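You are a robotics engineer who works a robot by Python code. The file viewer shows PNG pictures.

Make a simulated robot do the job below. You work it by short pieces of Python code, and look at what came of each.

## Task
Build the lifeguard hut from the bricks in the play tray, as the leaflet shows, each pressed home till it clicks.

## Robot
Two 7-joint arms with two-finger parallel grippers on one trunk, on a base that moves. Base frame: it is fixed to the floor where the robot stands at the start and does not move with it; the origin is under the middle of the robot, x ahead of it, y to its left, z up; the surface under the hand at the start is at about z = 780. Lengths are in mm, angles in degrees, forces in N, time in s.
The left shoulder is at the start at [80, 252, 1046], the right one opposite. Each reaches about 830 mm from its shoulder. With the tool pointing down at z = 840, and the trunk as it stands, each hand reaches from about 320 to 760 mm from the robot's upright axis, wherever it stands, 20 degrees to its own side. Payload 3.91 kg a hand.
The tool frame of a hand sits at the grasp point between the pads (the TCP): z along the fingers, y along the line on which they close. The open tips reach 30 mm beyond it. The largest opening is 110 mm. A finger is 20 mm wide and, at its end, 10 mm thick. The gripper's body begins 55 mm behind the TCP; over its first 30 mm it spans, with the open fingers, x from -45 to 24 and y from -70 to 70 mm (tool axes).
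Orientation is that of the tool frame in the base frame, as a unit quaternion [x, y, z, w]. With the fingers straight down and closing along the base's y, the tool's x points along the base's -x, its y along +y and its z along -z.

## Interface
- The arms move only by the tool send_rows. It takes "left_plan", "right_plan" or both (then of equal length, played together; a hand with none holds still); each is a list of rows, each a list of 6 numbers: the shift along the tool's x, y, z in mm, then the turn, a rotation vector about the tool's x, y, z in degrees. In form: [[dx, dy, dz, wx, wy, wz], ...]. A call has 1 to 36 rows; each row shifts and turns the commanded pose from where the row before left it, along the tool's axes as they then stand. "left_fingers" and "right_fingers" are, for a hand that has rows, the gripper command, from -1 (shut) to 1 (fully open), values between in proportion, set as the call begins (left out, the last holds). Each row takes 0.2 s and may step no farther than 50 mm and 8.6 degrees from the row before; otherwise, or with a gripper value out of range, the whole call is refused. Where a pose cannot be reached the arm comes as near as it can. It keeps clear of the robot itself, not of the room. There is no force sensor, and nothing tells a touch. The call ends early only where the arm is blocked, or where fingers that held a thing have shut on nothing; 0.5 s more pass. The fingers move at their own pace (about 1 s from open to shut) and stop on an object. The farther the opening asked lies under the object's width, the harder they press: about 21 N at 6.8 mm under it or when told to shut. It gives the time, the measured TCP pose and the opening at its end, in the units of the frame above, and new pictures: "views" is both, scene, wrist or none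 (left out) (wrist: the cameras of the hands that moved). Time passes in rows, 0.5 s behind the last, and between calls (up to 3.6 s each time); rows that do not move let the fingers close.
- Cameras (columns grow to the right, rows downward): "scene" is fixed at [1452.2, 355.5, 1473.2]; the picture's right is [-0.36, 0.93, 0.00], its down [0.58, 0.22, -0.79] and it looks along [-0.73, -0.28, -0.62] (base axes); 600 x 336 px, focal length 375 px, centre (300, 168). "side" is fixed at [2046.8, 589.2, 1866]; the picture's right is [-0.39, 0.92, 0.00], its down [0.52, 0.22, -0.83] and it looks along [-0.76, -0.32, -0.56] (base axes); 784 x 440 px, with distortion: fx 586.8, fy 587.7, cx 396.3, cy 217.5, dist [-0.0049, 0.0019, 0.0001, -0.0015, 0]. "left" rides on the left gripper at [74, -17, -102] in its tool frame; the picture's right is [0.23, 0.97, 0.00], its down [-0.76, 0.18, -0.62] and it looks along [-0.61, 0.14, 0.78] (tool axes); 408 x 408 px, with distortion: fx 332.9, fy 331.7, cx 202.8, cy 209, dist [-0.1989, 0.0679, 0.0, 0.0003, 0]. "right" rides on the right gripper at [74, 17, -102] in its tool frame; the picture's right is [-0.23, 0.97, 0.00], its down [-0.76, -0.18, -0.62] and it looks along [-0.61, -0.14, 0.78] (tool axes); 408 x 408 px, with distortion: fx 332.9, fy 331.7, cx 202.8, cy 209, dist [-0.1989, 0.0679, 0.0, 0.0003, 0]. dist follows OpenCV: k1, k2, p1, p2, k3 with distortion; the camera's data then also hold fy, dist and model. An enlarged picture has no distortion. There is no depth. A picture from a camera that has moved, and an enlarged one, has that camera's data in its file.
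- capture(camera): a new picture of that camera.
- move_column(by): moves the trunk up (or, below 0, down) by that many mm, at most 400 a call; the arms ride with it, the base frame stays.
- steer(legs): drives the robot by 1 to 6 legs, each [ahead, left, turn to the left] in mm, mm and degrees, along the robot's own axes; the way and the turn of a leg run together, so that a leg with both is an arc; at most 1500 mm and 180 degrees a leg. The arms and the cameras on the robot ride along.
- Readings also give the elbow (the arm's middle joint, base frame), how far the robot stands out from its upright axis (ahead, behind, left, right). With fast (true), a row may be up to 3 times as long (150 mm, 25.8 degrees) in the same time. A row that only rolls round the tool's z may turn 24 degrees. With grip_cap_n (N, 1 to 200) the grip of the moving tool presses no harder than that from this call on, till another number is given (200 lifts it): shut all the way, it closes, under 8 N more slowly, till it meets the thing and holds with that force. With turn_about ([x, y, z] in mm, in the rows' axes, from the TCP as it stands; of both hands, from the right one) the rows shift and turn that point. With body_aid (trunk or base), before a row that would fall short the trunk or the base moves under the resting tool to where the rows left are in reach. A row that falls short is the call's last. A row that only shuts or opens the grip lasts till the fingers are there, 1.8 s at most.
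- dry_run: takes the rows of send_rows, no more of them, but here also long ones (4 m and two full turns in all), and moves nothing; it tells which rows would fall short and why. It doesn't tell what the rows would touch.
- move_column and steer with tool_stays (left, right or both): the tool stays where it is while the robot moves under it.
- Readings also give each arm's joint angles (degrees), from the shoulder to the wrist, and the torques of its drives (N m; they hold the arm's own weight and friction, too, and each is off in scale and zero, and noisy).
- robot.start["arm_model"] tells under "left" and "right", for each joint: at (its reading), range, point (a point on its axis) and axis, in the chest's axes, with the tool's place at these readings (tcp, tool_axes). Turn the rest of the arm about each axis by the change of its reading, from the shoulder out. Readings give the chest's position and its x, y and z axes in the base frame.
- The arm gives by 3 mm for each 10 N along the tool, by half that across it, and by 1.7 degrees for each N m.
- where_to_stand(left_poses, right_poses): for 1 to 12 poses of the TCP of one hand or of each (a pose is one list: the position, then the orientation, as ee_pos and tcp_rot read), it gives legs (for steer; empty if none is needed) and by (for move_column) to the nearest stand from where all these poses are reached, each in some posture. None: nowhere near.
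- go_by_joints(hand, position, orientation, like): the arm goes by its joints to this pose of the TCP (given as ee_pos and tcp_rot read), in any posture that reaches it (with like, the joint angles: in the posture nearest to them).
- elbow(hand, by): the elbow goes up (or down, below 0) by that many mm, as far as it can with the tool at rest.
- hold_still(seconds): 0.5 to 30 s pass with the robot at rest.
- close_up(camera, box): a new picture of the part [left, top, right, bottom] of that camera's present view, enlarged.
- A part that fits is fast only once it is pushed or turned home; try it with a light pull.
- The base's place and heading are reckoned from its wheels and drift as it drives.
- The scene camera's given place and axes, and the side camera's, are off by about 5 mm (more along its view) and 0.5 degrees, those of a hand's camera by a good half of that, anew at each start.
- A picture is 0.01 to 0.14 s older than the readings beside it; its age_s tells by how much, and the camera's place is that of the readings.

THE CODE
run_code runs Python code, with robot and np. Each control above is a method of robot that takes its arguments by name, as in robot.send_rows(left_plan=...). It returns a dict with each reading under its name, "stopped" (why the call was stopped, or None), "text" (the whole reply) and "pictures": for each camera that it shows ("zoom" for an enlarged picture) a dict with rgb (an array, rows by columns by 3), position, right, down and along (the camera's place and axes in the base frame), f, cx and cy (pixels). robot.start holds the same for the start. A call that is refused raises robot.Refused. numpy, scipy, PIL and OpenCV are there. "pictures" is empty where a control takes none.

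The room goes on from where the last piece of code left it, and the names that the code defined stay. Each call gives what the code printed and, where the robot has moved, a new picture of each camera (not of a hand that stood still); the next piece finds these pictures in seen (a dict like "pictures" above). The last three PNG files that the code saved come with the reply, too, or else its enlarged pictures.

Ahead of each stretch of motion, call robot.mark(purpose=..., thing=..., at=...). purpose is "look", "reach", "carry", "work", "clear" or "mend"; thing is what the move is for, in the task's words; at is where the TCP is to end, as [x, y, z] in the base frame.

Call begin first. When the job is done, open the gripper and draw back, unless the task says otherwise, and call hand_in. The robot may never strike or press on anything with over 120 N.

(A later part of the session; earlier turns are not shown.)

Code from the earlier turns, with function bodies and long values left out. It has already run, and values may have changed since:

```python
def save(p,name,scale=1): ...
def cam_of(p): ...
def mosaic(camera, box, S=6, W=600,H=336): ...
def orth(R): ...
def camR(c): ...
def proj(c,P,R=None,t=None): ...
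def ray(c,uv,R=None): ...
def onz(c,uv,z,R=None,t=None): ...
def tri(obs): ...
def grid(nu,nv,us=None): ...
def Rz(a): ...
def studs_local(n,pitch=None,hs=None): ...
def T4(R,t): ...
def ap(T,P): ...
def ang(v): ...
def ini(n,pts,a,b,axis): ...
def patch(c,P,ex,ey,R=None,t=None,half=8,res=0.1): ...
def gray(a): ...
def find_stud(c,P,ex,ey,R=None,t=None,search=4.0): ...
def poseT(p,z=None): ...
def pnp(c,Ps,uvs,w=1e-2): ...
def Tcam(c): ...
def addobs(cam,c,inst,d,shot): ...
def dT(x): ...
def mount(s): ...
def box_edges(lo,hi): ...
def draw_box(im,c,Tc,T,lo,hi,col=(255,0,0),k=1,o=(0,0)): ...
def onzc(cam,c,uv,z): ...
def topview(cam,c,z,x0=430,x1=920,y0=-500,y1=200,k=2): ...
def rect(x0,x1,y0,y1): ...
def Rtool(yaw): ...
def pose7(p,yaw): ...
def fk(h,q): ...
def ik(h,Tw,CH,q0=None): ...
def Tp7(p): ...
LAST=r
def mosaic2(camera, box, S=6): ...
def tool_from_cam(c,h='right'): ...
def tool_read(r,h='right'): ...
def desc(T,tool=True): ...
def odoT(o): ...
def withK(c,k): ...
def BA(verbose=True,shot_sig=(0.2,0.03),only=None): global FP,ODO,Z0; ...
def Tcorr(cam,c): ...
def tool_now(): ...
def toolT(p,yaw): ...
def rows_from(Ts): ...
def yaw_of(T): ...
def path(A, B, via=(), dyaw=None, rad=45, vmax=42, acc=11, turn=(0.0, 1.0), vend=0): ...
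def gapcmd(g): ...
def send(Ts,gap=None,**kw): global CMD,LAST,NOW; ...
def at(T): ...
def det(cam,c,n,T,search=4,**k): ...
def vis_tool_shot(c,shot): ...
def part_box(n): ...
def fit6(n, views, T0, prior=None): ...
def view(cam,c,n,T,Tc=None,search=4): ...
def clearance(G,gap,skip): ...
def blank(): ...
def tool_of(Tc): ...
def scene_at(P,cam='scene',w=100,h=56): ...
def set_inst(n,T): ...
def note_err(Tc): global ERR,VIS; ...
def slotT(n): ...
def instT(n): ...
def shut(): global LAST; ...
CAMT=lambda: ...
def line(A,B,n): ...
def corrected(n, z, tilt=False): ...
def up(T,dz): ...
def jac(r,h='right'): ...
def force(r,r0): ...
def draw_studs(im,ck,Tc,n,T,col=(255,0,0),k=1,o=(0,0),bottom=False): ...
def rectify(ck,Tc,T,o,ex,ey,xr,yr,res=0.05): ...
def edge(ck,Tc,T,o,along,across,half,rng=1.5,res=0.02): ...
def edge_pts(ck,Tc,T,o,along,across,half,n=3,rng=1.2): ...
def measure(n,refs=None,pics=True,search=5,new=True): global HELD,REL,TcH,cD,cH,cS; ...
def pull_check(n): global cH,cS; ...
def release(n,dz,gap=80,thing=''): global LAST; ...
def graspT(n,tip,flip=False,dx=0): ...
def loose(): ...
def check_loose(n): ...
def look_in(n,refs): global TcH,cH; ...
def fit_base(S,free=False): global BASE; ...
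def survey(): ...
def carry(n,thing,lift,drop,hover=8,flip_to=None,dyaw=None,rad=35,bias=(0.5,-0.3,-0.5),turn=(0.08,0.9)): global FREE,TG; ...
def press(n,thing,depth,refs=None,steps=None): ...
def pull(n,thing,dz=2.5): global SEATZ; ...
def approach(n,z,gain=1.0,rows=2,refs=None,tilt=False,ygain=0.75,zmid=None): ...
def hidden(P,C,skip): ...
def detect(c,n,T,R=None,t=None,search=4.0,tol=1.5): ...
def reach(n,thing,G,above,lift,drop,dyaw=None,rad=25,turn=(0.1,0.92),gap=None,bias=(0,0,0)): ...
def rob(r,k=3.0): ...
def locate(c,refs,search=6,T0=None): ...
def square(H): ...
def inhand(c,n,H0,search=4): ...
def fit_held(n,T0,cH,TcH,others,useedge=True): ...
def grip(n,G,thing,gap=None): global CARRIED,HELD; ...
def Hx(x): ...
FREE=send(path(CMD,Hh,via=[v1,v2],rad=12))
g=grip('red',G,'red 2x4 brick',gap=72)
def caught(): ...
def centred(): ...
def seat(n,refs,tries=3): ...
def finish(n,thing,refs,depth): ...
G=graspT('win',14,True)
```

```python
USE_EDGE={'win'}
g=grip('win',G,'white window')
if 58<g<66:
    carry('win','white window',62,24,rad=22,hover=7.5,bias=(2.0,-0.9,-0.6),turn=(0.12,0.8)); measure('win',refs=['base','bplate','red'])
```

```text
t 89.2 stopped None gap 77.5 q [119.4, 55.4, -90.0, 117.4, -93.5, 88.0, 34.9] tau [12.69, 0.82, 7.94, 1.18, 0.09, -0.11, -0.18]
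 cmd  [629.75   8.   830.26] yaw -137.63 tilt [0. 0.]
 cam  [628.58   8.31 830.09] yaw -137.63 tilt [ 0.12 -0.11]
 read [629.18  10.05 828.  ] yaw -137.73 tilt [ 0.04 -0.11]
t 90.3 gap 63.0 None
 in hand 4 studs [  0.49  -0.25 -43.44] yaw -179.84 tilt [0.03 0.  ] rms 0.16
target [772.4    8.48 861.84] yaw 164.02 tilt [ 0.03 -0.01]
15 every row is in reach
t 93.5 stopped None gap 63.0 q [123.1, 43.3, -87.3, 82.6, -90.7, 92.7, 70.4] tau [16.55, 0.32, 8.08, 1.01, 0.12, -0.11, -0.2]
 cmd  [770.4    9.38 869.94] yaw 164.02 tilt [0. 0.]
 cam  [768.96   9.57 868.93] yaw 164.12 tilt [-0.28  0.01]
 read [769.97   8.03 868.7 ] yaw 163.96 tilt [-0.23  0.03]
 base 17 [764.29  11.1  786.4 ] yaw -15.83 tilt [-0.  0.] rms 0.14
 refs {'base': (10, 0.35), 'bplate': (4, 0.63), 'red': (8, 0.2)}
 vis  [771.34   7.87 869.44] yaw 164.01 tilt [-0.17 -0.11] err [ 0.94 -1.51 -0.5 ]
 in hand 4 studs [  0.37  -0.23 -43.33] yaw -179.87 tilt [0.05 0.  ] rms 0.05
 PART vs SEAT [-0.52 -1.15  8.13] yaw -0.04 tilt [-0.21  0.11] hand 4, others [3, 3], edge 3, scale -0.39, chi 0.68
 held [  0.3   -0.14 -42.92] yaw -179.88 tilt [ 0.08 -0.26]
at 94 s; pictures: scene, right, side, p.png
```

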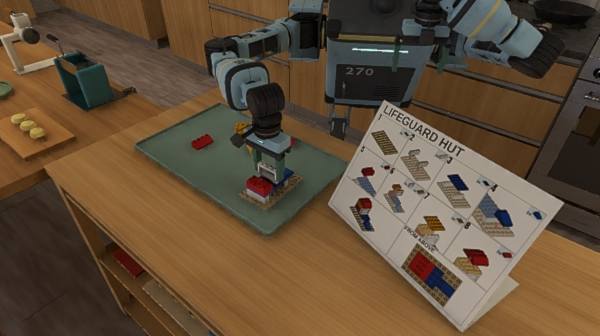

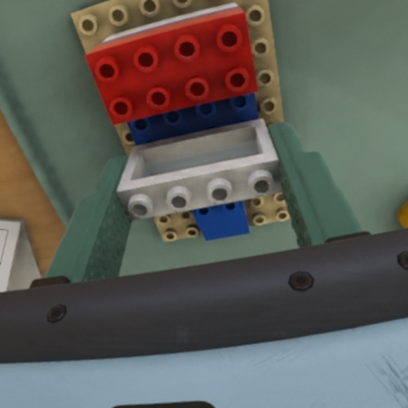

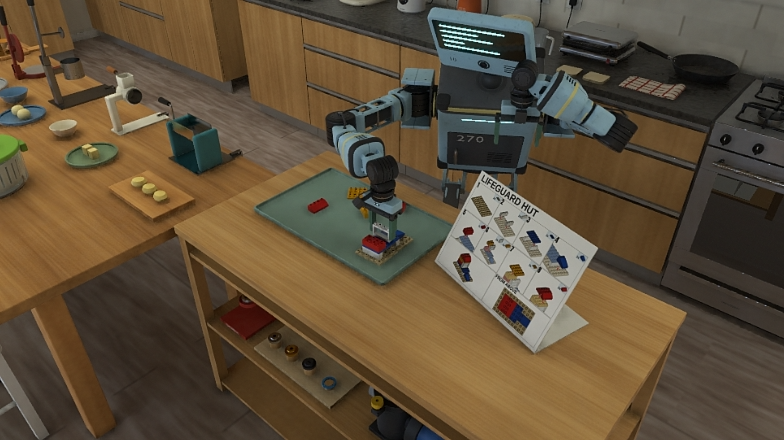

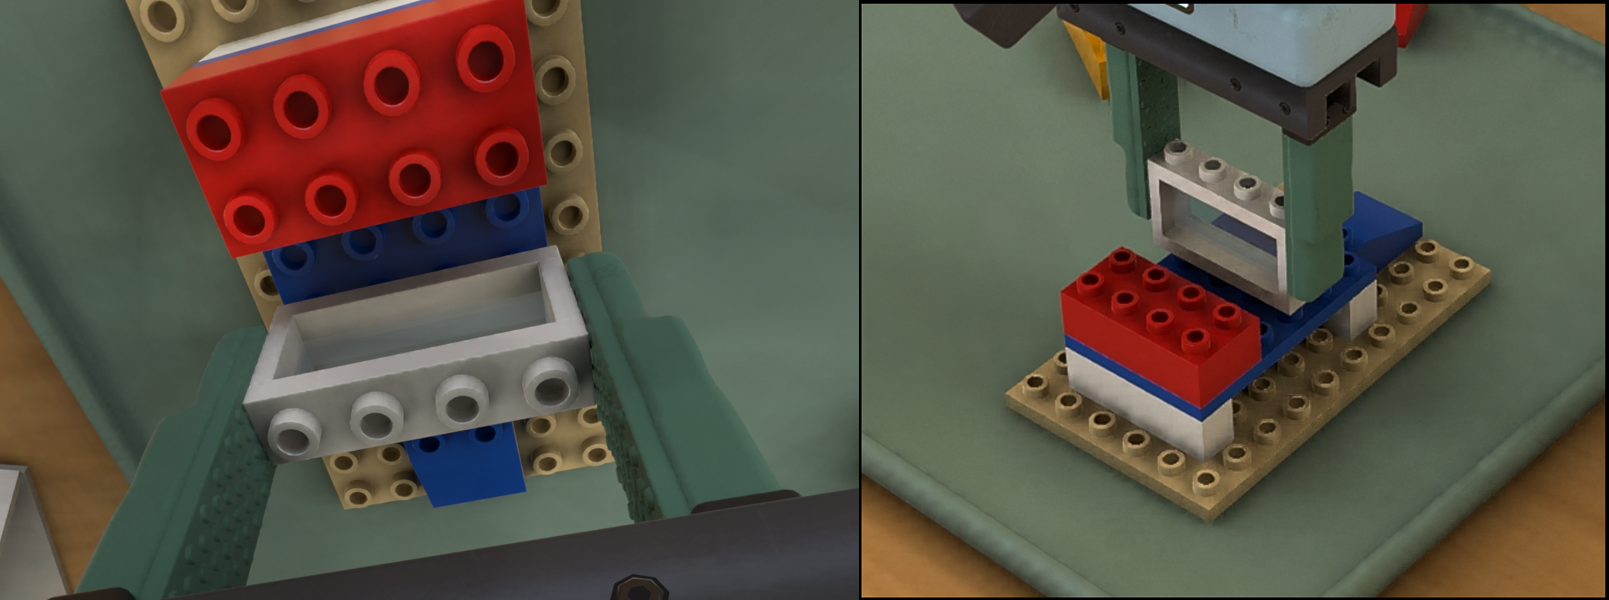

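```python
finish('win','white window',['base','bplate','red'],15.5)
```

```text
t 94.5 stopped None gap 63.0 q [122.6, 43.1, -87.4, 82.3, -90.9, 92.2, 70.3] tau [15.46, -0.59, 7.91, 1.06, 0.06, -0.12, -0.13]
 cmd  [771.1   10.2  865.22] yaw 164.04 tilt [0. 0.]
 cam  [768.82   9.79 864.34] yaw 164.05 tilt [-0.26  0.  ]
 read [771.18   9.02 864.3 ] yaw 163.96 tilt [-0.11  0.02]
force [ 0.6  1.7 -2.2]
 base 19 [764.23  11.44 786.4 ] yaw -15.79 tilt [-0.  0.] rms 0.11
 refs {'base': (11, 0.37), 'bplate': (4, 0.87), 'red': (8, 0.18)}
 vis  [772.13   9.1  864.82] yaw 164.01 tilt [-0.12 -0.12] err [ 1.03 -1.09 -0.39]
 in hand 4 studs [  0.56  -0.23 -43.32] yaw -179.86 tilt [ 0.05 -0.26] rms 0.05
 PART vs SEAT [-0.01  0.03  3.39] yaw -0.08 tilt [-0.12  0.14] hand 4, others [3, 3], edge 3, scale -0.31, chi 0.54
 held [  0.37  -0.18 -43.03] yaw -179.88 tilt [ 0.04 -0.29]
t 96.1 stopped None gap 63.0 q [122.0, 43.0, -87.3, 82.2, -91.5, 91.7, 70.3] tau [6.4, -2.85, 1.96, 1.78, 0.48, -0.91, -0.09]
 cmd  [771.1   10.2  849.72] yaw 164.04 tilt [0. 0.]
 cam  [769.09   9.91 861.75] yaw 164.09 tilt [-0.16 -0.39]
 read [770.08   9.83 860.4 ] yaw 163.83 tilt [-0.16 -0.32]
force [  1.    5.9 -20.7]
 base 18 [764.23  11.48 786.4 ] yaw -15.81 tilt [-0.  0.] rms 0.11
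 refs {'base': (11, 0.41), 'bplate': (4, 0.99), 'red': (8, 0.19)}
 vis  [771.94   9.13 861.3 ] yaw 163.97 tilt [-0.04 -0.44] err [ 0.84 -1.07 11.58]
 in hand 4 studs [  0.58  -0.21 -43.3 ] yaw -179.87 tilt [ 0.04 -0.29] rms 0.08
 PART vs SEAT [-0.03  0.11 -0.11] yaw -0.13 tilt [ 0.13 -0.06] hand 4, others [3, 3], edge 3, scale -0.34, chi 0.62
 held [  0.41  -0.21 -43.01] yaw -179.91 tilt [-0.05 -0.37]
t 97.3 stopped None gap 63.0 q [122.4, 43.0, -87.1, 82.3, -91.1, 92.4, 70.3] tau [17.33, -0.56, 8.47, 0.36, 0.13, -0.06, -0.21]
 cmd  [771.1  10.2 864.3] yaw 164.04 tilt [0. 0.]
 cam  [769.91  10.4  864.59] yaw 163.97 tilt [-0.24  0.04]
 read [769.17   8.53 864.9 ] yaw 163.83 tilt [-0.24 -0.08]
force [2.  1.4 0.5]
 part vs seat under pull [ 0.03  0.08 -0.13] yaw -0.14 tilt [0.12 0.14] 25
 in hand 4 studs [  0.59  -0.23 -43.2 ] yaw -179.86 tilt [ 0.04 -0.37] rms 0.09
 base 18 [764.73  11.42 789.31] yaw -15.73 tilt [-0.2   0.14] rms 0.12
 base corners lifted by [3.21 3.   2.62 2.83]
at 97 s; pictures: scene, right, side, p.png
```

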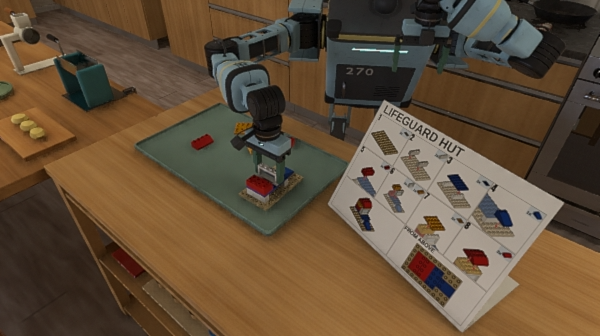

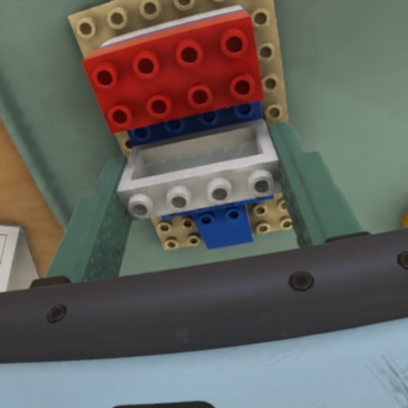

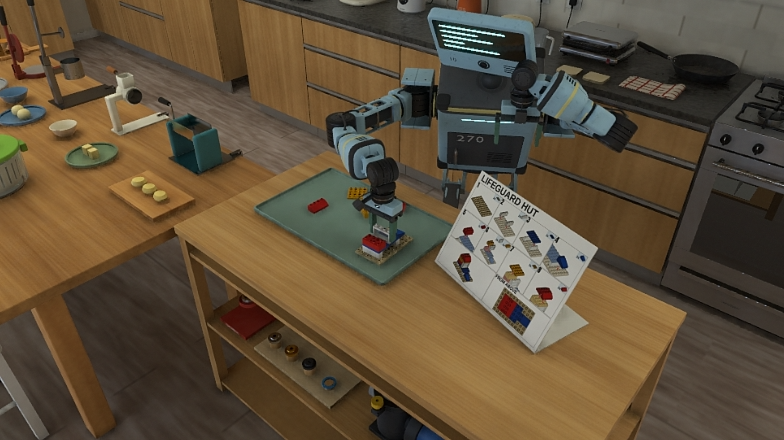

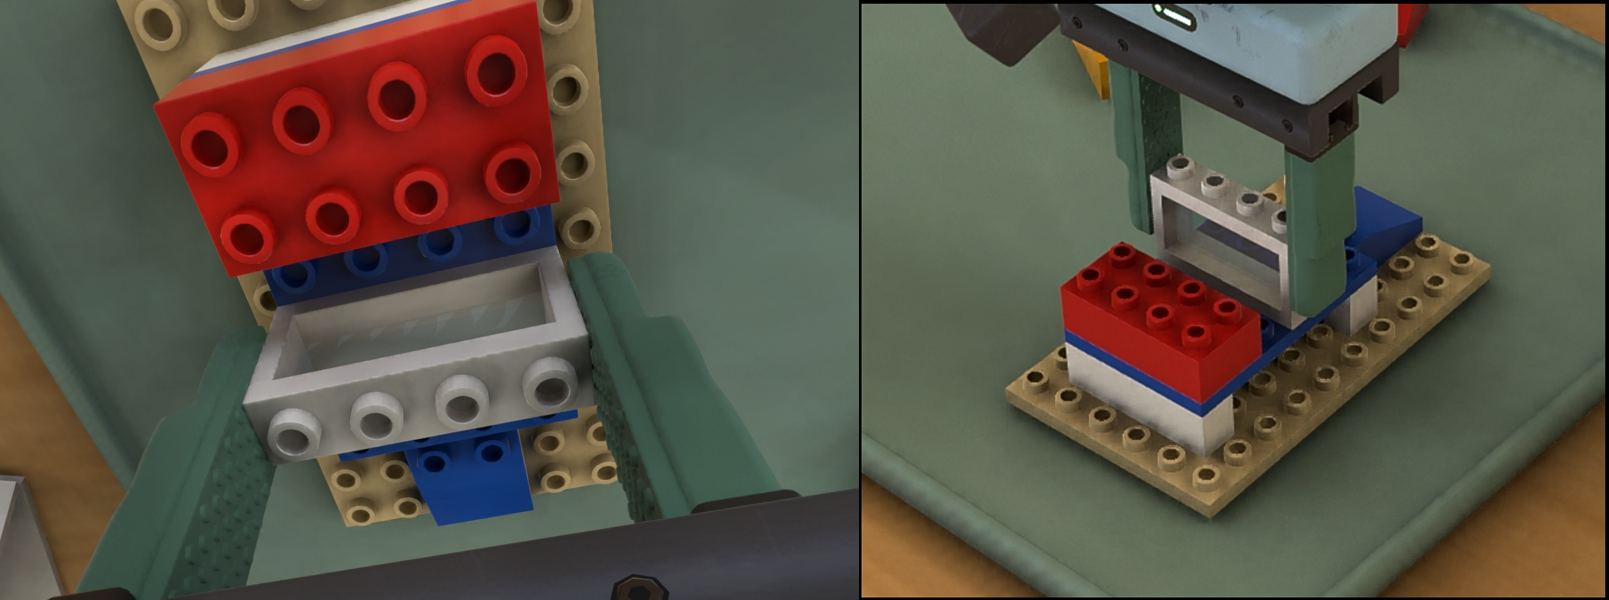

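```python
release('win',-2.7,gap=78,thing='white window'); CARRIED=None
G=graspT('yel',8,True); print(clearance(G,78,['yel']))
reach('yel','yellow 2x4 brick',G,22,54,32,rad=20,turn=(0.16,0.93),bias=(1.2,-0.8,-0.4))
S=survey(); look_in('yel',['yel','rsB'])
```

```text
t 97.7 stopped None gap 63.0 q [122.1, 43.0, -87.2, 82.3, -91.3, 92.1, 70.3] tau [16.66, 0.24, 8.36, 1.01, 0.07, -0.09, -0.15]
 cmd  [771.1  10.2 861.6] yaw 164.04 tilt [0. 0.]
 cam  [769.    10.43 861.84] yaw 164.05 tilt [-0.23 -0.1 ]
 read [770.68  10.12 860.7 ] yaw 163.96 tilt [-0.23  0.03]
gap 78.1 None
{}
13 every row is in reach
t 101.1 stopped None gap 78.1 q [119.1, 77.2, -87.6, 123.4, -91.7, 89.1, 108.3] tau [9.64, 1.08, 7.97, 0.3, 0.21, 0.02, -0.25]
 cmd  [ 617.12 -117.7   846.8 ] yaw 132.87 tilt [0. 0.]
 cam  [ 615.01 -116.49  845.49] yaw 132.97 tilt [ 0.1  -0.19]
 read [ 613.92 -117.77  846.1 ] yaw 132.78 tilt [-0.09 -0.21]
 base 19 [764.35  11.41 786.4 ] yaw -15.75 tilt [-0. -0.] rms 0.1
  built bplate 1 [0.01 0.05]
  built bslope 1 [0.01 0.12]
  built red 8 [0.05 0.04]
  built win 4 [0.19 0.04]
 scene sees yel 4 [0.01 0.18]
 refs {'yel': (8, 0.12)}
 vis  [ 616.67 -118.71  846.48] yaw 132.91 tilt [ 0.01 -0.21] err [-0.45 -1.01 -0.31]
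 part in tool [ -0.83  -1.17 -60.09] yaw 179.96 tilt [ 0.17 -0.13]
at 101 s; pictures: scene, right, side, p.png
```

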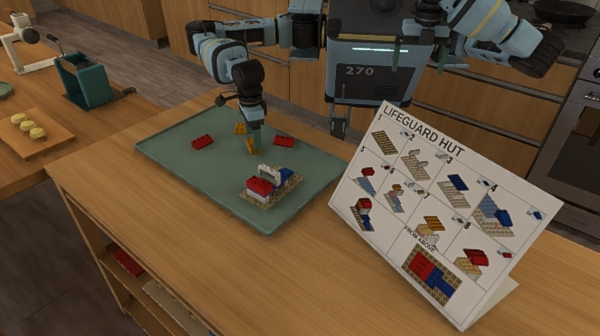

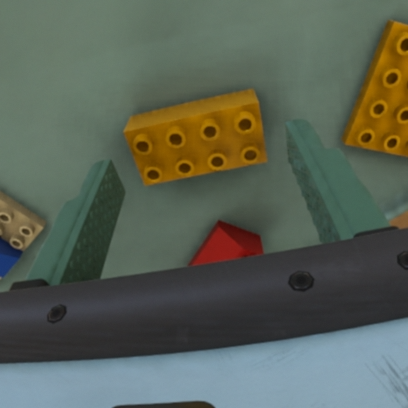

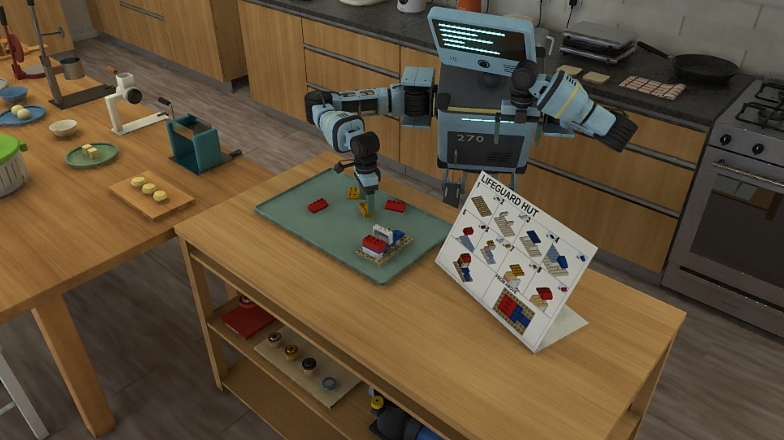

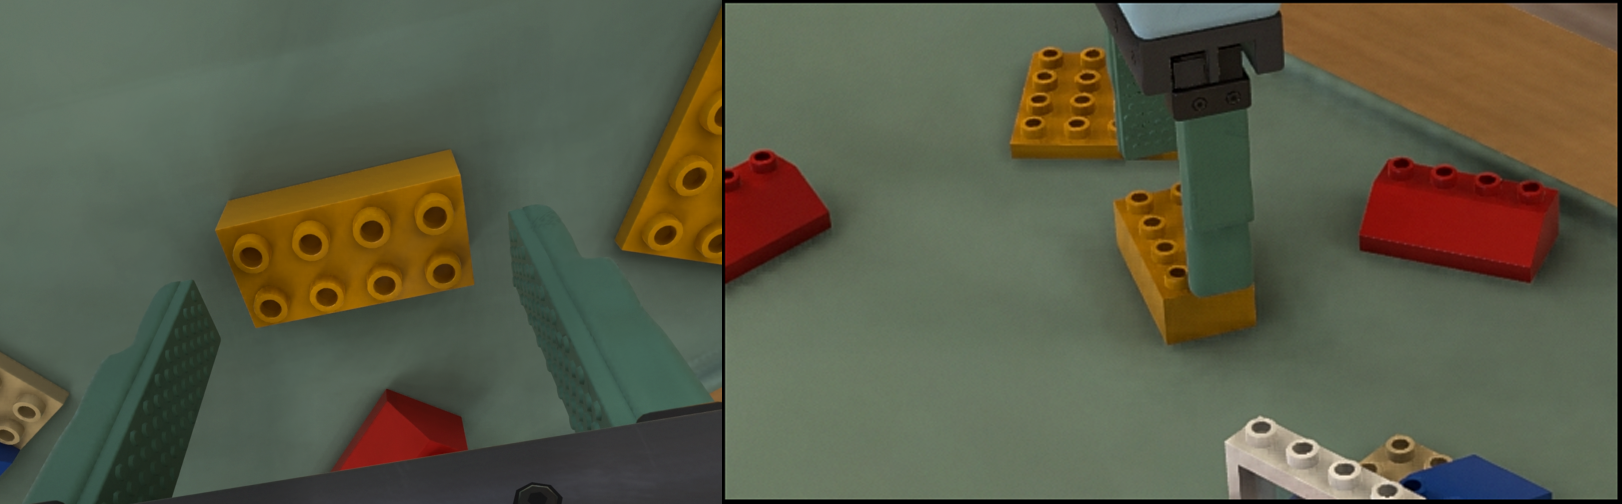

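```python
g=grip('yel',G,'yellow 2x4 brick')
if 58<g<66:
    carry('yel','yellow 2x4 brick',88,32,rad=21,hover=7.5,bias=(1.4,-1.3,-0.4),turn=(0.1,0.75)); measure('yel',refs=['base','bplate','win'])
```

```text
t 102.4 stopped None gap 78.1 q [116.3, 76.9, -88.8, 122.5, -94.3, 86.2, 108.0] tau [9.36, 1.21, 7.77, 1.26, 0.08, -0.07, -0.19]
 cmd  [ 618.68 -117.69  824.65] yaw 132.87 tilt [0. 0.]
 cam  [ 616.63 -117.16  823.34] yaw 132.89 tilt [ 0.15 -0.21]
 read [ 617.72 -117.59  822.9 ] yaw 132.78 tilt [-0.09 -0.21]
t 103.3 gap 63.0 None
 in hand 8 studs [  1.03  -0.25 -37.43] yaw -179.93 tilt [ 0.05 -0.38] rms 0.15
target [811.22  -2.1  875.03] yaw 164.18 tilt [-0.06 -0.38]
14 every row is in reach
t 106.3 stopped None gap 62.5 q [123.2, 38.9, -86.0, 69.5, -91.4, 94.1, 61.7] tau [17.66, 0.19, 7.77, 0.88, 0.2, -0.11, -0.21]
 cmd  [809.82  -0.8  882.93] yaw 164.18 tilt [0. 0.]
 cam  [809.7   -0.45 881.14] yaw 164.15 tilt [-0.15  0.11]
 read [810.73  -0.98 881.1 ] yaw 164.08 tilt [-0.34  0.05]
 base 18 [764.34  11.41 786.4 ] yaw -15.76 tilt [0. 0.] rms 0.13
 refs {'base': (12, 0.36), 'win': (4, 0.22)}
 vis  [811.93  -2.16 881.95] yaw 164.08 tilt [-0.17  0.01] err [ 2.11 -1.36 -0.98]
 in hand 8 studs [  1.11  -0.29 -37.5 ] yaw 179.99 tilt [-0.09 -0.49] rms 0.17
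 PART vs SEAT [0.53 0.   6.99] yaw -0.19 tilt [-0.13  0.31] hand 8, others [7, 7], edge 0, scale -0.11, chi 1.07
 held [  0.99  -0.25 -37.36] yaw 179.97 tilt [-0.03 -0.35]
at 106 s; pictures: scene, right, side, p.png
```

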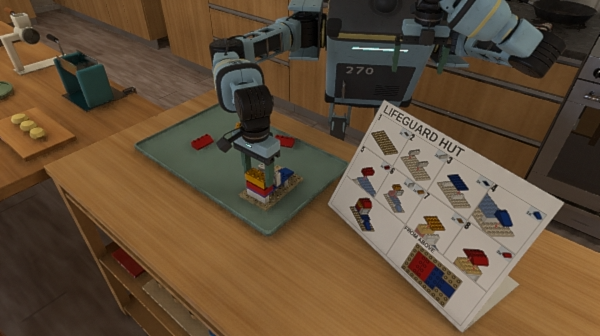

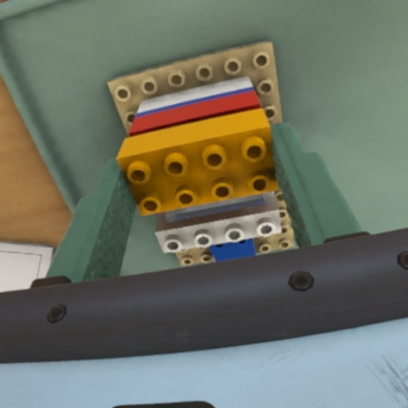

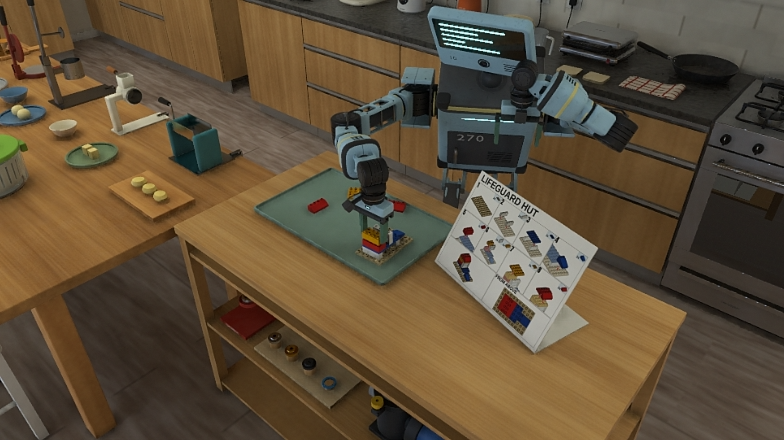

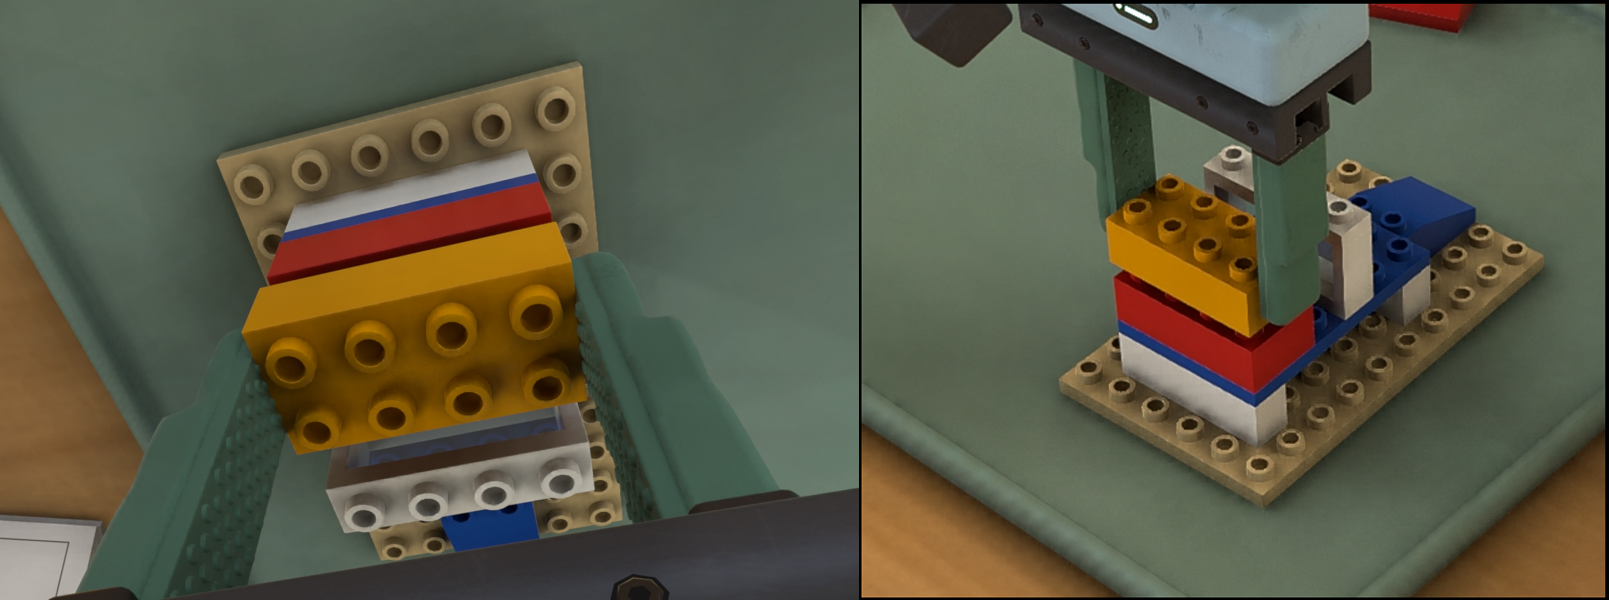

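```python
finish('yel','yellow 2x4 brick',['base','win'],16.5)
```

```text
t 107.2 stopped None gap 62.5 q [123.0, 39.1, -86.1, 70.0, -91.6, 93.8, 62.0] tau [17.12, 0.16, 7.73, 1.08, 0.21, -0.09, -0.19]
 cmd  [809.39  -0.68 879.34] yaw 164.29 tilt [0. 0.]
 cam  [809.31  -0.1  879.38] yaw 164.09 tilt [-0.16  0.07]
 read [808.02  -1.37 877.8 ] yaw 164.08 tilt [-0.34  0.05]
force [-0.5  0.1 -0.6]
 base 18 [764.33  11.41 786.4 ] yaw -15.76 tilt [0. 0.] rms 0.11
 refs {'base': (12, 0.33), 'win': (4, 0.25)}
 vis  [810.89  -1.61 878.98] yaw 164.06 tilt [-0.14 -0.03] err [ 1.5  -0.93 -0.36]
 in hand 8 studs [  1.11  -0.29 -37.5 ] yaw 179.98 tilt [-0.11 -0.49] rms 0.17
 PART vs SEAT [-0.7   0.32  3.84] yaw -0.21 tilt [-0.06  0.35] hand 8, others [7, 7], edge 0, scale 0.00, chi 0.75
 held [  1.1   -0.28 -37.54] yaw 179.97 tilt [-0.07 -0.42]
t 107.7 stopped None gap 62.5 q [122.9, 39.1, -86.1, 70.0, -91.6, 93.8, 61.9] tau [16.78, -0.59, 7.17, 0.43, 0.19, 0.03, -0.21]
 cmd  [809.92  -1.12 878.44] yaw 164.41 tilt [0. 0.]
 cam  [809.37  -0.17 879.08] yaw 164.17 tilt [-0.15  0.07]
 read [808.12  -1.37 877.5 ] yaw 164.08 tilt [-0.23  0.03]
force [ 1.1  1.  -2.2]
 base 19 [764.03  11.63 786.4 ] yaw -15.69 tilt [-0. -0.] rms 0.11
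 refs {'base': (11, 0.36), 'win': (4, 0.23)}
 vis  [810.99  -1.73 878.72] yaw 164.14 tilt [-0.1  -0.01] err [ 1.07 -0.61  0.28]
 in hand 8 studs [  1.12  -0.3  -37.51] yaw 179.98 tilt [-0.11 -0.48] rms 0.17
 PART vs SEAT [-0.15  0.04  3.68] yaw -0.20 tilt [-0.02  0.33] hand 8, others [7, 7], edge 0, scale -0.09, chi 0.89
 held [  1.    -0.26 -37.44] yaw 179.97 tilt [-0.06 -0.37]
t 109.2 stopped None gap 62.5 q [122.3, 39.1, -86.0, 69.9, -92.1, 93.1, 61.7] tau [5.55, -2.53, 1.26, 0.99, 0.56, -0.6, -0.21]
 cmd  [809.92  -1.12 861.94] yaw 164.41 tilt [0. 0.]
 cam  [808.36  -0.   875.12] yaw 164.24 tilt [-0.24 -0.29]
 read [808.42  -1.27 874.2 ] yaw 164.08 tilt [-0.05 -0.34]
force [  1.8   4.6 -23. ]
 base 19 [764.07  11.68 786.4 ] yaw -15.69 tilt [-0.  0.] rms 0.12
 refs {'base': (8, 0.41), 'win': (4, 0.22)}
 vis  [810.66  -1.68 875.03] yaw 164.17 tilt [-0.03 -0.55] err [ 0.74 -0.55 13.08]
 in hand 8 studs [  1.1   -0.27 -37.47] yaw -180.00 tilt [-0.07 -0.52] rms 0.15
 PART vs SEAT [-0.21  0.07 -0.05] yaw -0.10 tilt [ 0.14 -0.07] hand 8, others [7, 7], edge 0, scale -0.05, chi 1.23
 held [  1.03  -0.24 -37.47] yaw -179.97 tilt [-0.02 -0.47]
t 111.0 stopped None gap 62.5 q [122.6, 39.1, -85.9, 69.9, -91.9, 93.6, 61.7] tau [18.82, 0.29, 8.28, 0.57, 0.21, -0.03, -0.24]
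 cmd  [809.92  -1.12 878.03] yaw 164.41 tilt [0. 0.]
 cam  [810.39  -1.77 876.04] yaw 164.18 tilt [-0.2  -0.12]
 read [810.03  -1.08 875.5 ] yaw 164.19 tilt [-0.37 -0.18]
force [ 0.4 -0.3  1.9]
 part vs seat under pull [-0.3   0.05 -0.09] yaw -0.18 tilt [ 0.21 -0.1 ] 12
 in hand 8 studs [  1.12  -0.29 -37.48] yaw 179.99 tilt [-0.09 -0.53] rms 0.16
 base 17 [765.36  10.95 788.71] yaw -15.67 tilt [-0.14  0.18] rms 0.09
 base corners lifted by [2.65 2.28 1.97 2.34]
at 111 s; pictures: scene, right, side, p.png
```

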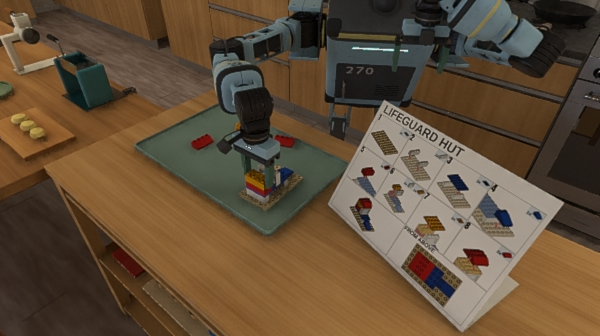

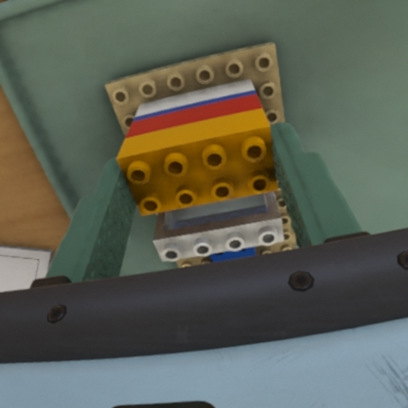

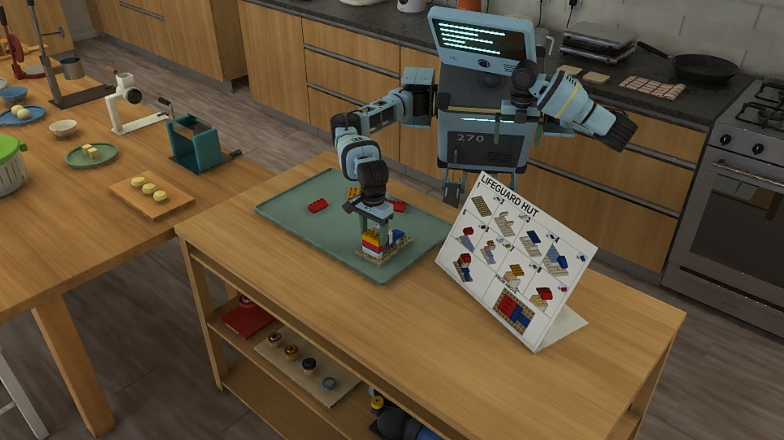

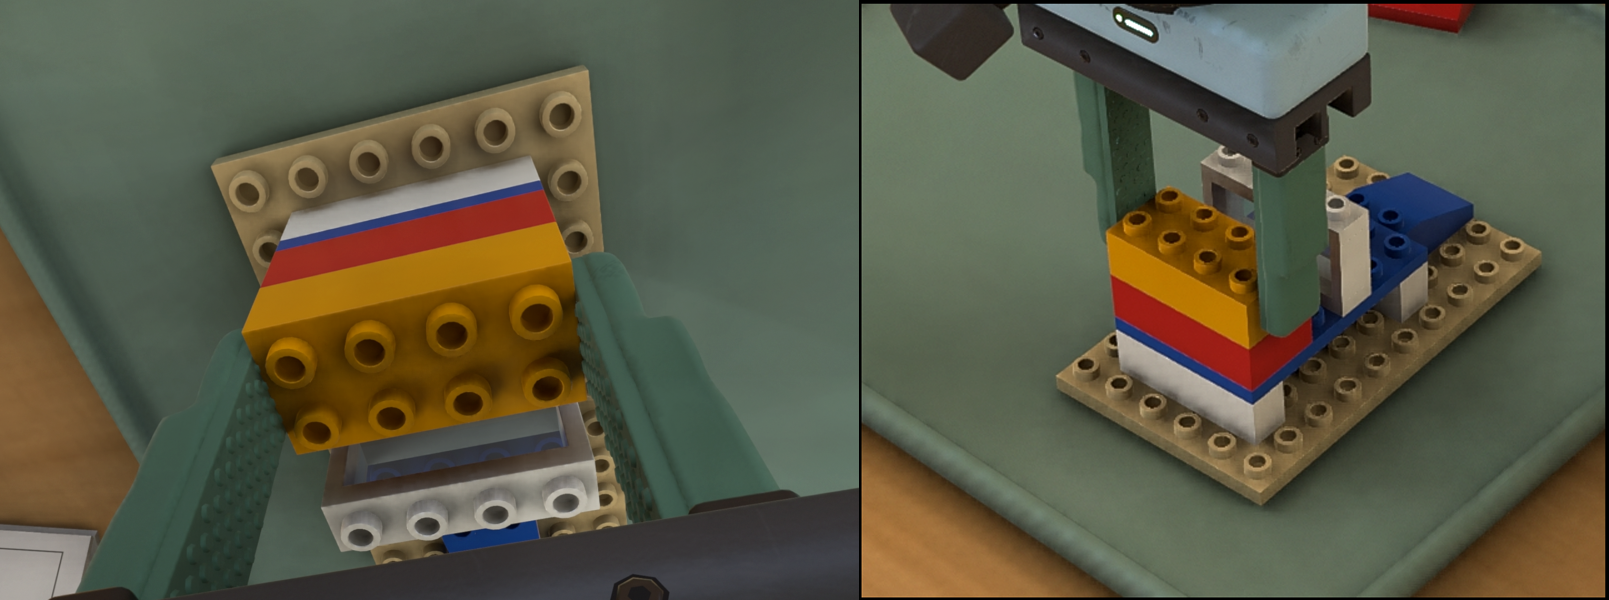

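```python
release('yel',-2.3,gap=78,thing='yellow 2x4 brick'); CARRIED=None
G=graspT('yplate',1.3,True); print(clearance(G,78,['yplate']))
reach('yplate','yellow 4x4 plate',G,17,48,48,rad=22,turn=(0.12,0.92),bias=(0.6,-0.6,-0.4))
S=survey(); look_in('yplate',['yplate'])
```

```text
t 112.1 stopped None gap 62.5 q [122.5, 39.2, -85.9, 70.2, -92.0, 93.4, 61.8] tau [18.17, -0.23, 7.95, 1.16, 0.22, -0.01, -0.2]
 cmd  [809.92  -1.12 875.73] yaw 164.41 tilt [0. 0.]
 cam  [809.39  -0.45 873.88] yaw 164.20 tilt [-0.18 -0.01]
 read [809.82  -2.28 873.1 ] yaw 164.19 tilt [-0.37 -0.18]
gap 77.5 None
{}
16 every row is in reach
t 116.0 stopped None gap 77.5 q [119.3, 99.5, -91.2, 137.3, -93.3, 86.3, 32.2] tau [4.0, 0.49, 6.96, 0.89, 0.15, -0.06, -0.14]
 cmd  [ 529.47 -194.25  835.1 ] yaw -158.94 tilt [0. 0.]
 cam  [ 527.68 -193.83  835.14] yaw -159.07 tilt [-0.18  0.15]
 read [ 529.13 -193.23  833.9 ] yaw -159.20 tilt [-0.15  0.21]
 base 19 [764.62  11.13 786.4 ] yaw -15.66 tilt [-0.  0.] rms 0.12
  built bplate 1 [-0.02 -0.  ]
  built bslope 1 [0.13 0.05]
  built win 4 [0.22 0.04]
  built yel 8 [-0.02  0.07]
 scene sees yplate 16 [0.13 0.08]
 refs {'yplate': (16, 0.18)}
 vis  [ 530.52 -194.62  834.96] yaw -159.13 tilt [-0.11  0.07] err [ 1.05 -0.37 -0.14]
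 part in tool [  0.42  -0.01 -48.57] yaw -179.81 tilt [-0.08  0.1 ]
at 116 s; pictures: scene, right, side, p.png
```

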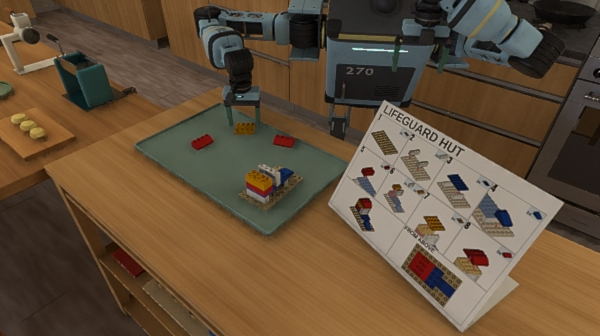

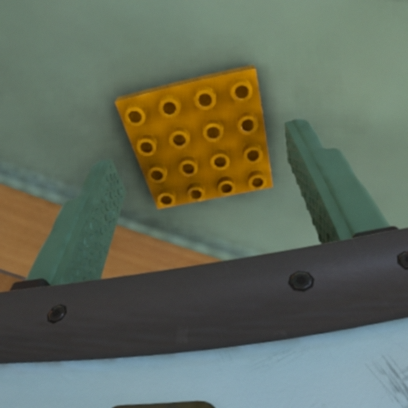

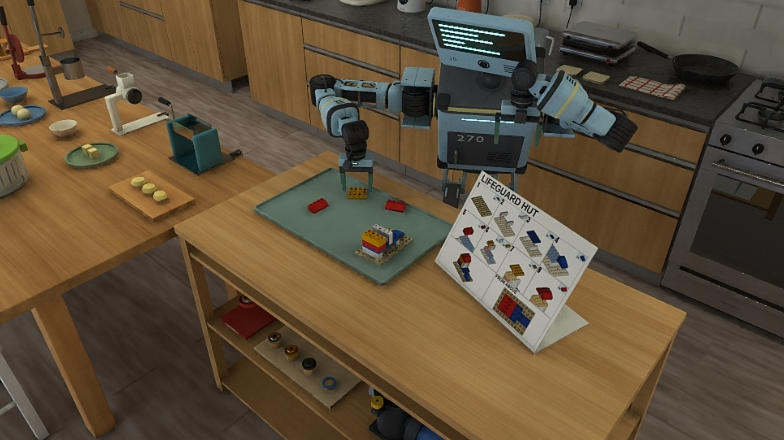

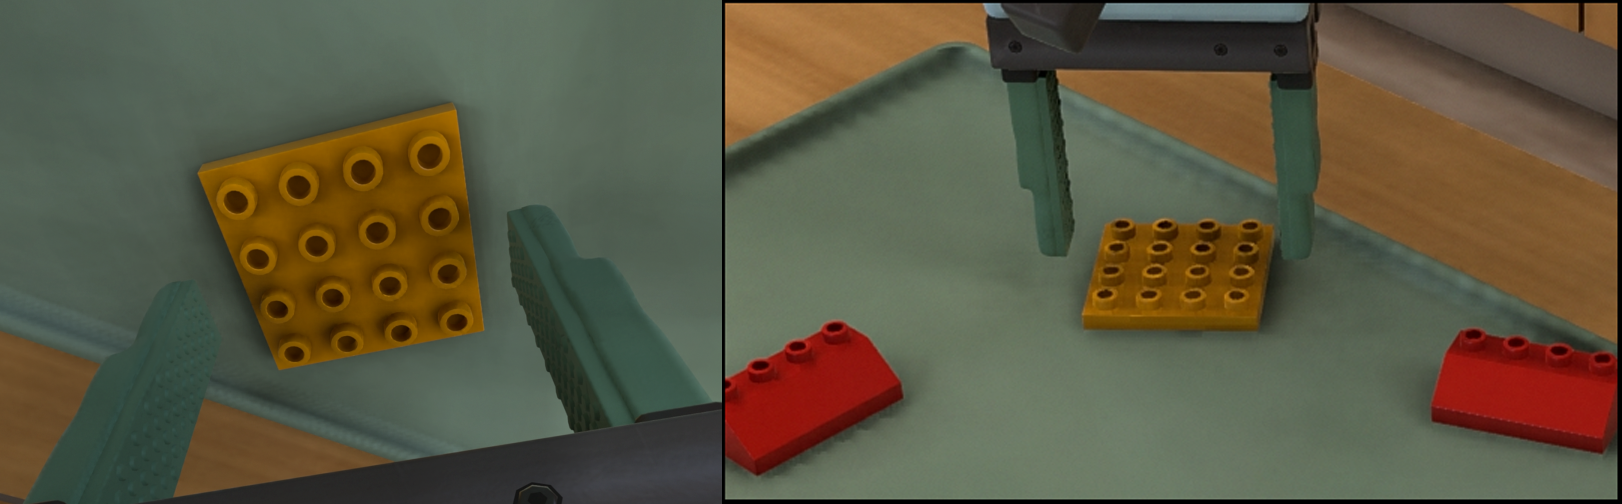

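```python
g=grip('yplate',G,'yellow 4x4 plate')
if 58<g<66:
    carry('yplate','yellow 4x4 plate',82,22,rad=35,hover=7.8,bias=(1.5,-1.0,-0.7),turn=(0.1,0.85)); measure('yplate',refs=['base','bplate'])
```

```text
t 116.8 stopped None gap 77.5 q [117.2, 99.4, -92.9, 137.3, -95.8, 83.5, 32.5] tau [3.25, 0.48, 6.36, 0.38, -0.09, -0.43, -0.15]
 cmd  [ 529.23 -194.55  817.81] yaw -158.94 tilt [0. 0.]
 cam  [ 526.1  -193.83  817.6 ] yaw -159.13 tilt [-0.28  0.19]
 read [ 525.73 -193.82  816.6 ] yaw -159.20 tilt [-0.17  0.32]
t 117.9 gap 62.9 None
 in hand 16 studs [ -1.23  -0.14 -32.32] yaw -179.95 tilt [0.16 0.06] rms 0.28
target [794.22   2.6  889.12] yaw 164.29 tilt [0.17 0.02]
16 every row is in reach
t 121.3 stopped None gap 62.9 q [125.1, 40.8, -85.8, 75.0, -89.9, 95.8, 65.3] tau [17.09, -0.3, 7.91, 1.14, 0.1, -0.15, -0.17]
 cmd  [792.72   3.6  897.62] yaw 164.29 tilt [0. 0.]
 cam  [790.89   2.3  896.13] yaw 164.24 tilt [-0.11  0.26]
 read [792.14   2.41 894.8 ] yaw 164.19 tilt [0.03 0.23]
 base 18 [764.63  11.15 786.4 ] yaw -15.67 tilt [0. 0.] rms 0.13
 refs {'base': (11, 0.16)}
 vis  [794.5    2.74 896.58] yaw 164.21 tilt [-0.12  0.3 ] err [ 1.78 -0.86 -1.05]
 in hand 16 studs [ -1.2   -0.23 -32.42] yaw 179.95 tilt [-0.05  0.06] rms 0.26
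 PART vs SEAT [0.39 0.03 7.84] yaw -0.19 tilt [-0.12  0.04] hand 16, others [13, 13], edge 0, scale -0.32, chi 0.79
 held [ -1.51  -0.17 -31.93] yaw 179.93 tilt [-0.07  0.22]
at 121 s; pictures: scene, right, side, p.png
```

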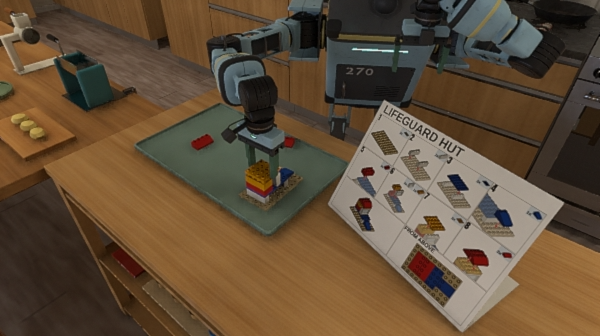

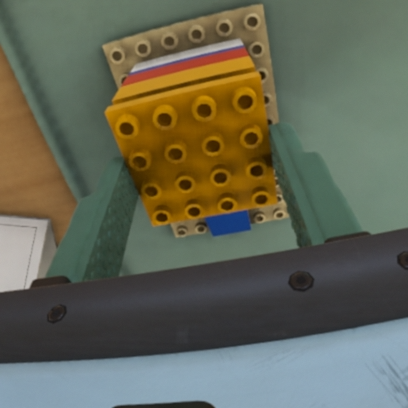

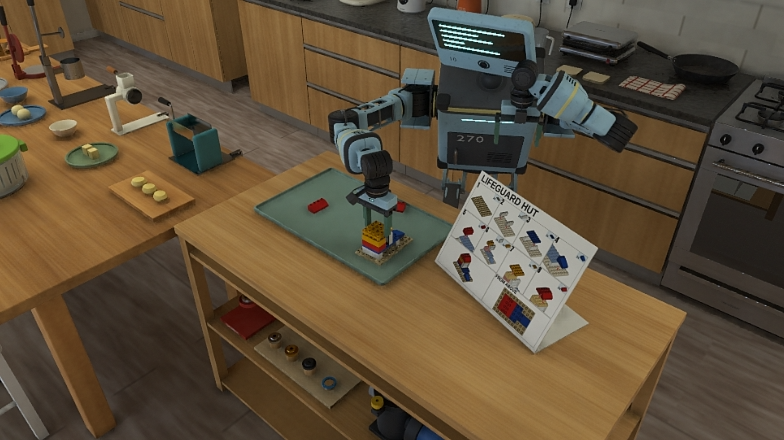

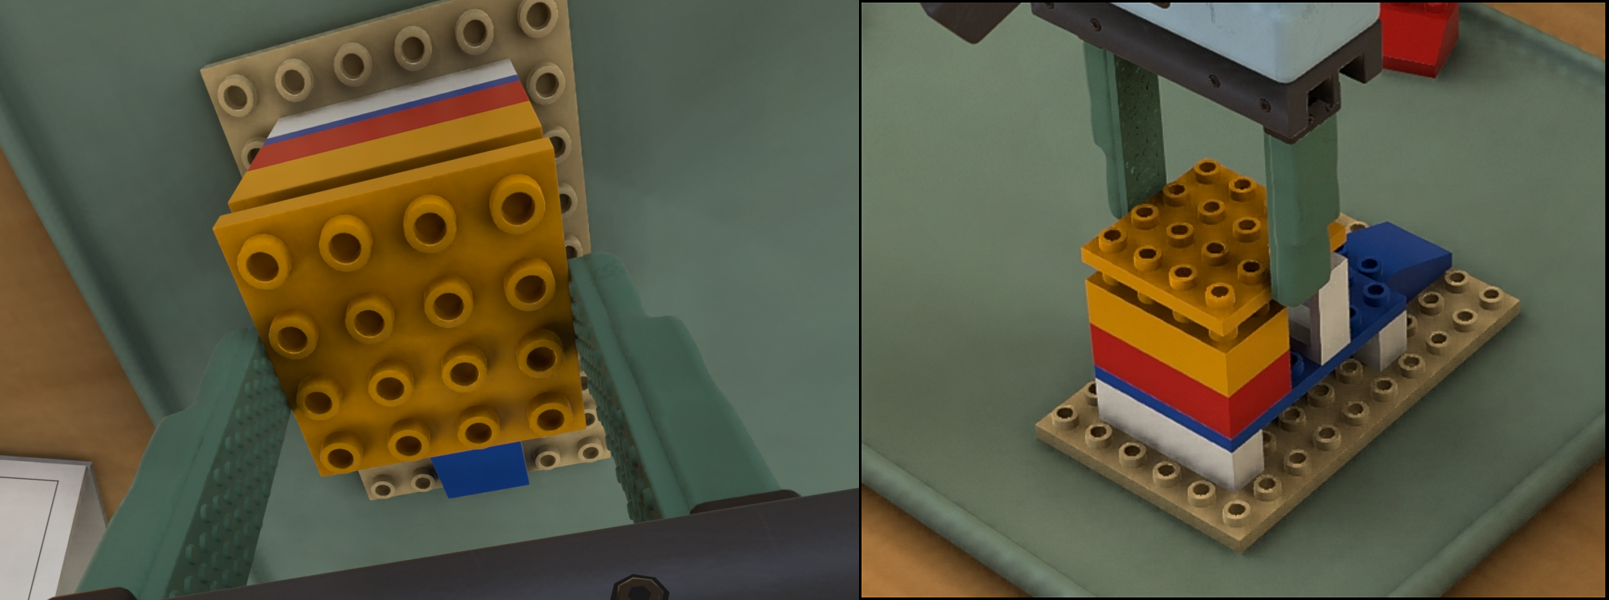

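```python
finish('yplate','yellow 4x4 plate',['base'],17)
```

```text
t 122.3 stopped None gap 62.9 q [124.8, 40.7, -85.9, 75.1, -90.1, 95.5, 65.4] tau [16.22, 0.41, 7.43, 1.07, 0.21, -0.11, -0.26]
 cmd  [792.4    3.66 893.18] yaw 164.41 tilt [0. 0.]
 cam  [792.01   6.07 893.29] yaw 164.24 tilt [-0.02  0.26]
 read [791.45   4.32 892.9 ] yaw 164.19 tilt [0.03 0.23]
force [-0.6 -1.2 -1.2]
 base 18 [764.64  11.18 786.4 ] yaw -15.66 tilt [0. 0.] rms 0.12
 refs {'base': (10, 0.16)}
 vis  [794.12   3.8  893.14] yaw 164.21 tilt [-0.11  0.28] err [ 1.73  0.14 -0.03]
 in hand 16 studs [ -1.2   -0.23 -32.42] yaw 179.95 tilt [-0.04  0.06] rms 0.27
 PART vs SEAT [-0.34  0.94  4.25] yaw -0.22 tilt [-0.1   0.02] hand 16, others [13, 13], edge 0, scale -0.20, chi 0.78
 held [ -1.41  -0.19 -32.09] yaw 179.92 tilt [-0.08  0.22]
t 122.9 stopped None gap 62.9 q [124.7, 41.0, -85.8, 75.4, -90.1, 95.3, 65.4] tau [15.76, 0.42, 6.82, 1.08, 0.2, 0.14, -0.19]
 cmd  [792.46   2.76 892.28] yaw 164.54 tilt [0. 0.]
 cam  [790.59   3.23 893.35] yaw 164.22 tilt [-0.    0.22]
 read [793.55   3.01 893.4 ] yaw 164.19 tilt [0.13 0.1 ]
force [-1.3 -1.5 -2.1]
 base 16 [764.59  11.18 786.4 ] yaw -15.67 tilt [0. 0.] rms 0.14
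 refs {'base': (11, 0.14)}
 vis  [794.3    2.86 892.52] yaw 164.34 tilt [-0.02  0.18] err [1.84 0.1  0.24]
 in hand 16 studs [ -1.2   -0.24 -32.42] yaw 179.95 tilt [-0.05  0.06] rms 0.27
 PART vs SEAT [0.19 0.15 4.  ] yaw -0.05 tilt [-0.28 -0.57] hand 16, others [13, 13], edge 0, scale -0.49, chi 2.75
 held [ -1.43  -0.17 -31.72] yaw 179.94 tilt [0.21 0.75]
t 124.4 stopped None gap 62.9 q [124.1, 41.2, -85.7, 75.8, -90.7, 94.5, 65.5] tau [4.7, -0.07, 0.82, 0.57, 0.28, -0.05, -0.3]
 cmd  [792.46   2.76 875.28] yaw 164.54 tilt [0. 0.]
 cam  [790.75   3.75 889.28] yaw 164.23 tilt [ 0.12 -0.44]
 read [791.25   3.62 888.5 ] yaw 164.08 tilt [ 0.16 -0.49]
force [  0.5  -0.4 -22.8]
 base 17 [763.99  11.19 786.4 ] yaw -15.79 tilt [0. 0.] rms 0.08
 refs {'base': (11, 0.16)}
 vis  [793.16   2.87 888.78] yaw 164.21 tilt [ 0.1  -0.37] err [ 0.69  0.11 13.5 ]
 in hand 16 studs [ -1.48  -0.17 -29.64] yaw 179.96 tilt [-0.22  0.2 ] rms 0.27
 PART vs SEAT [0.12 0.17 2.56] yaw -0.06 tilt [ 0.46 -0.61] hand 16, others [13, 13], edge 0, scale -0.15, chi 0.71
 held [ -1.63  -0.14 -29.43] yaw 179.94 tilt [-0.26  0.29]
at 124 s; pictures: scene, right, side, p.png
```

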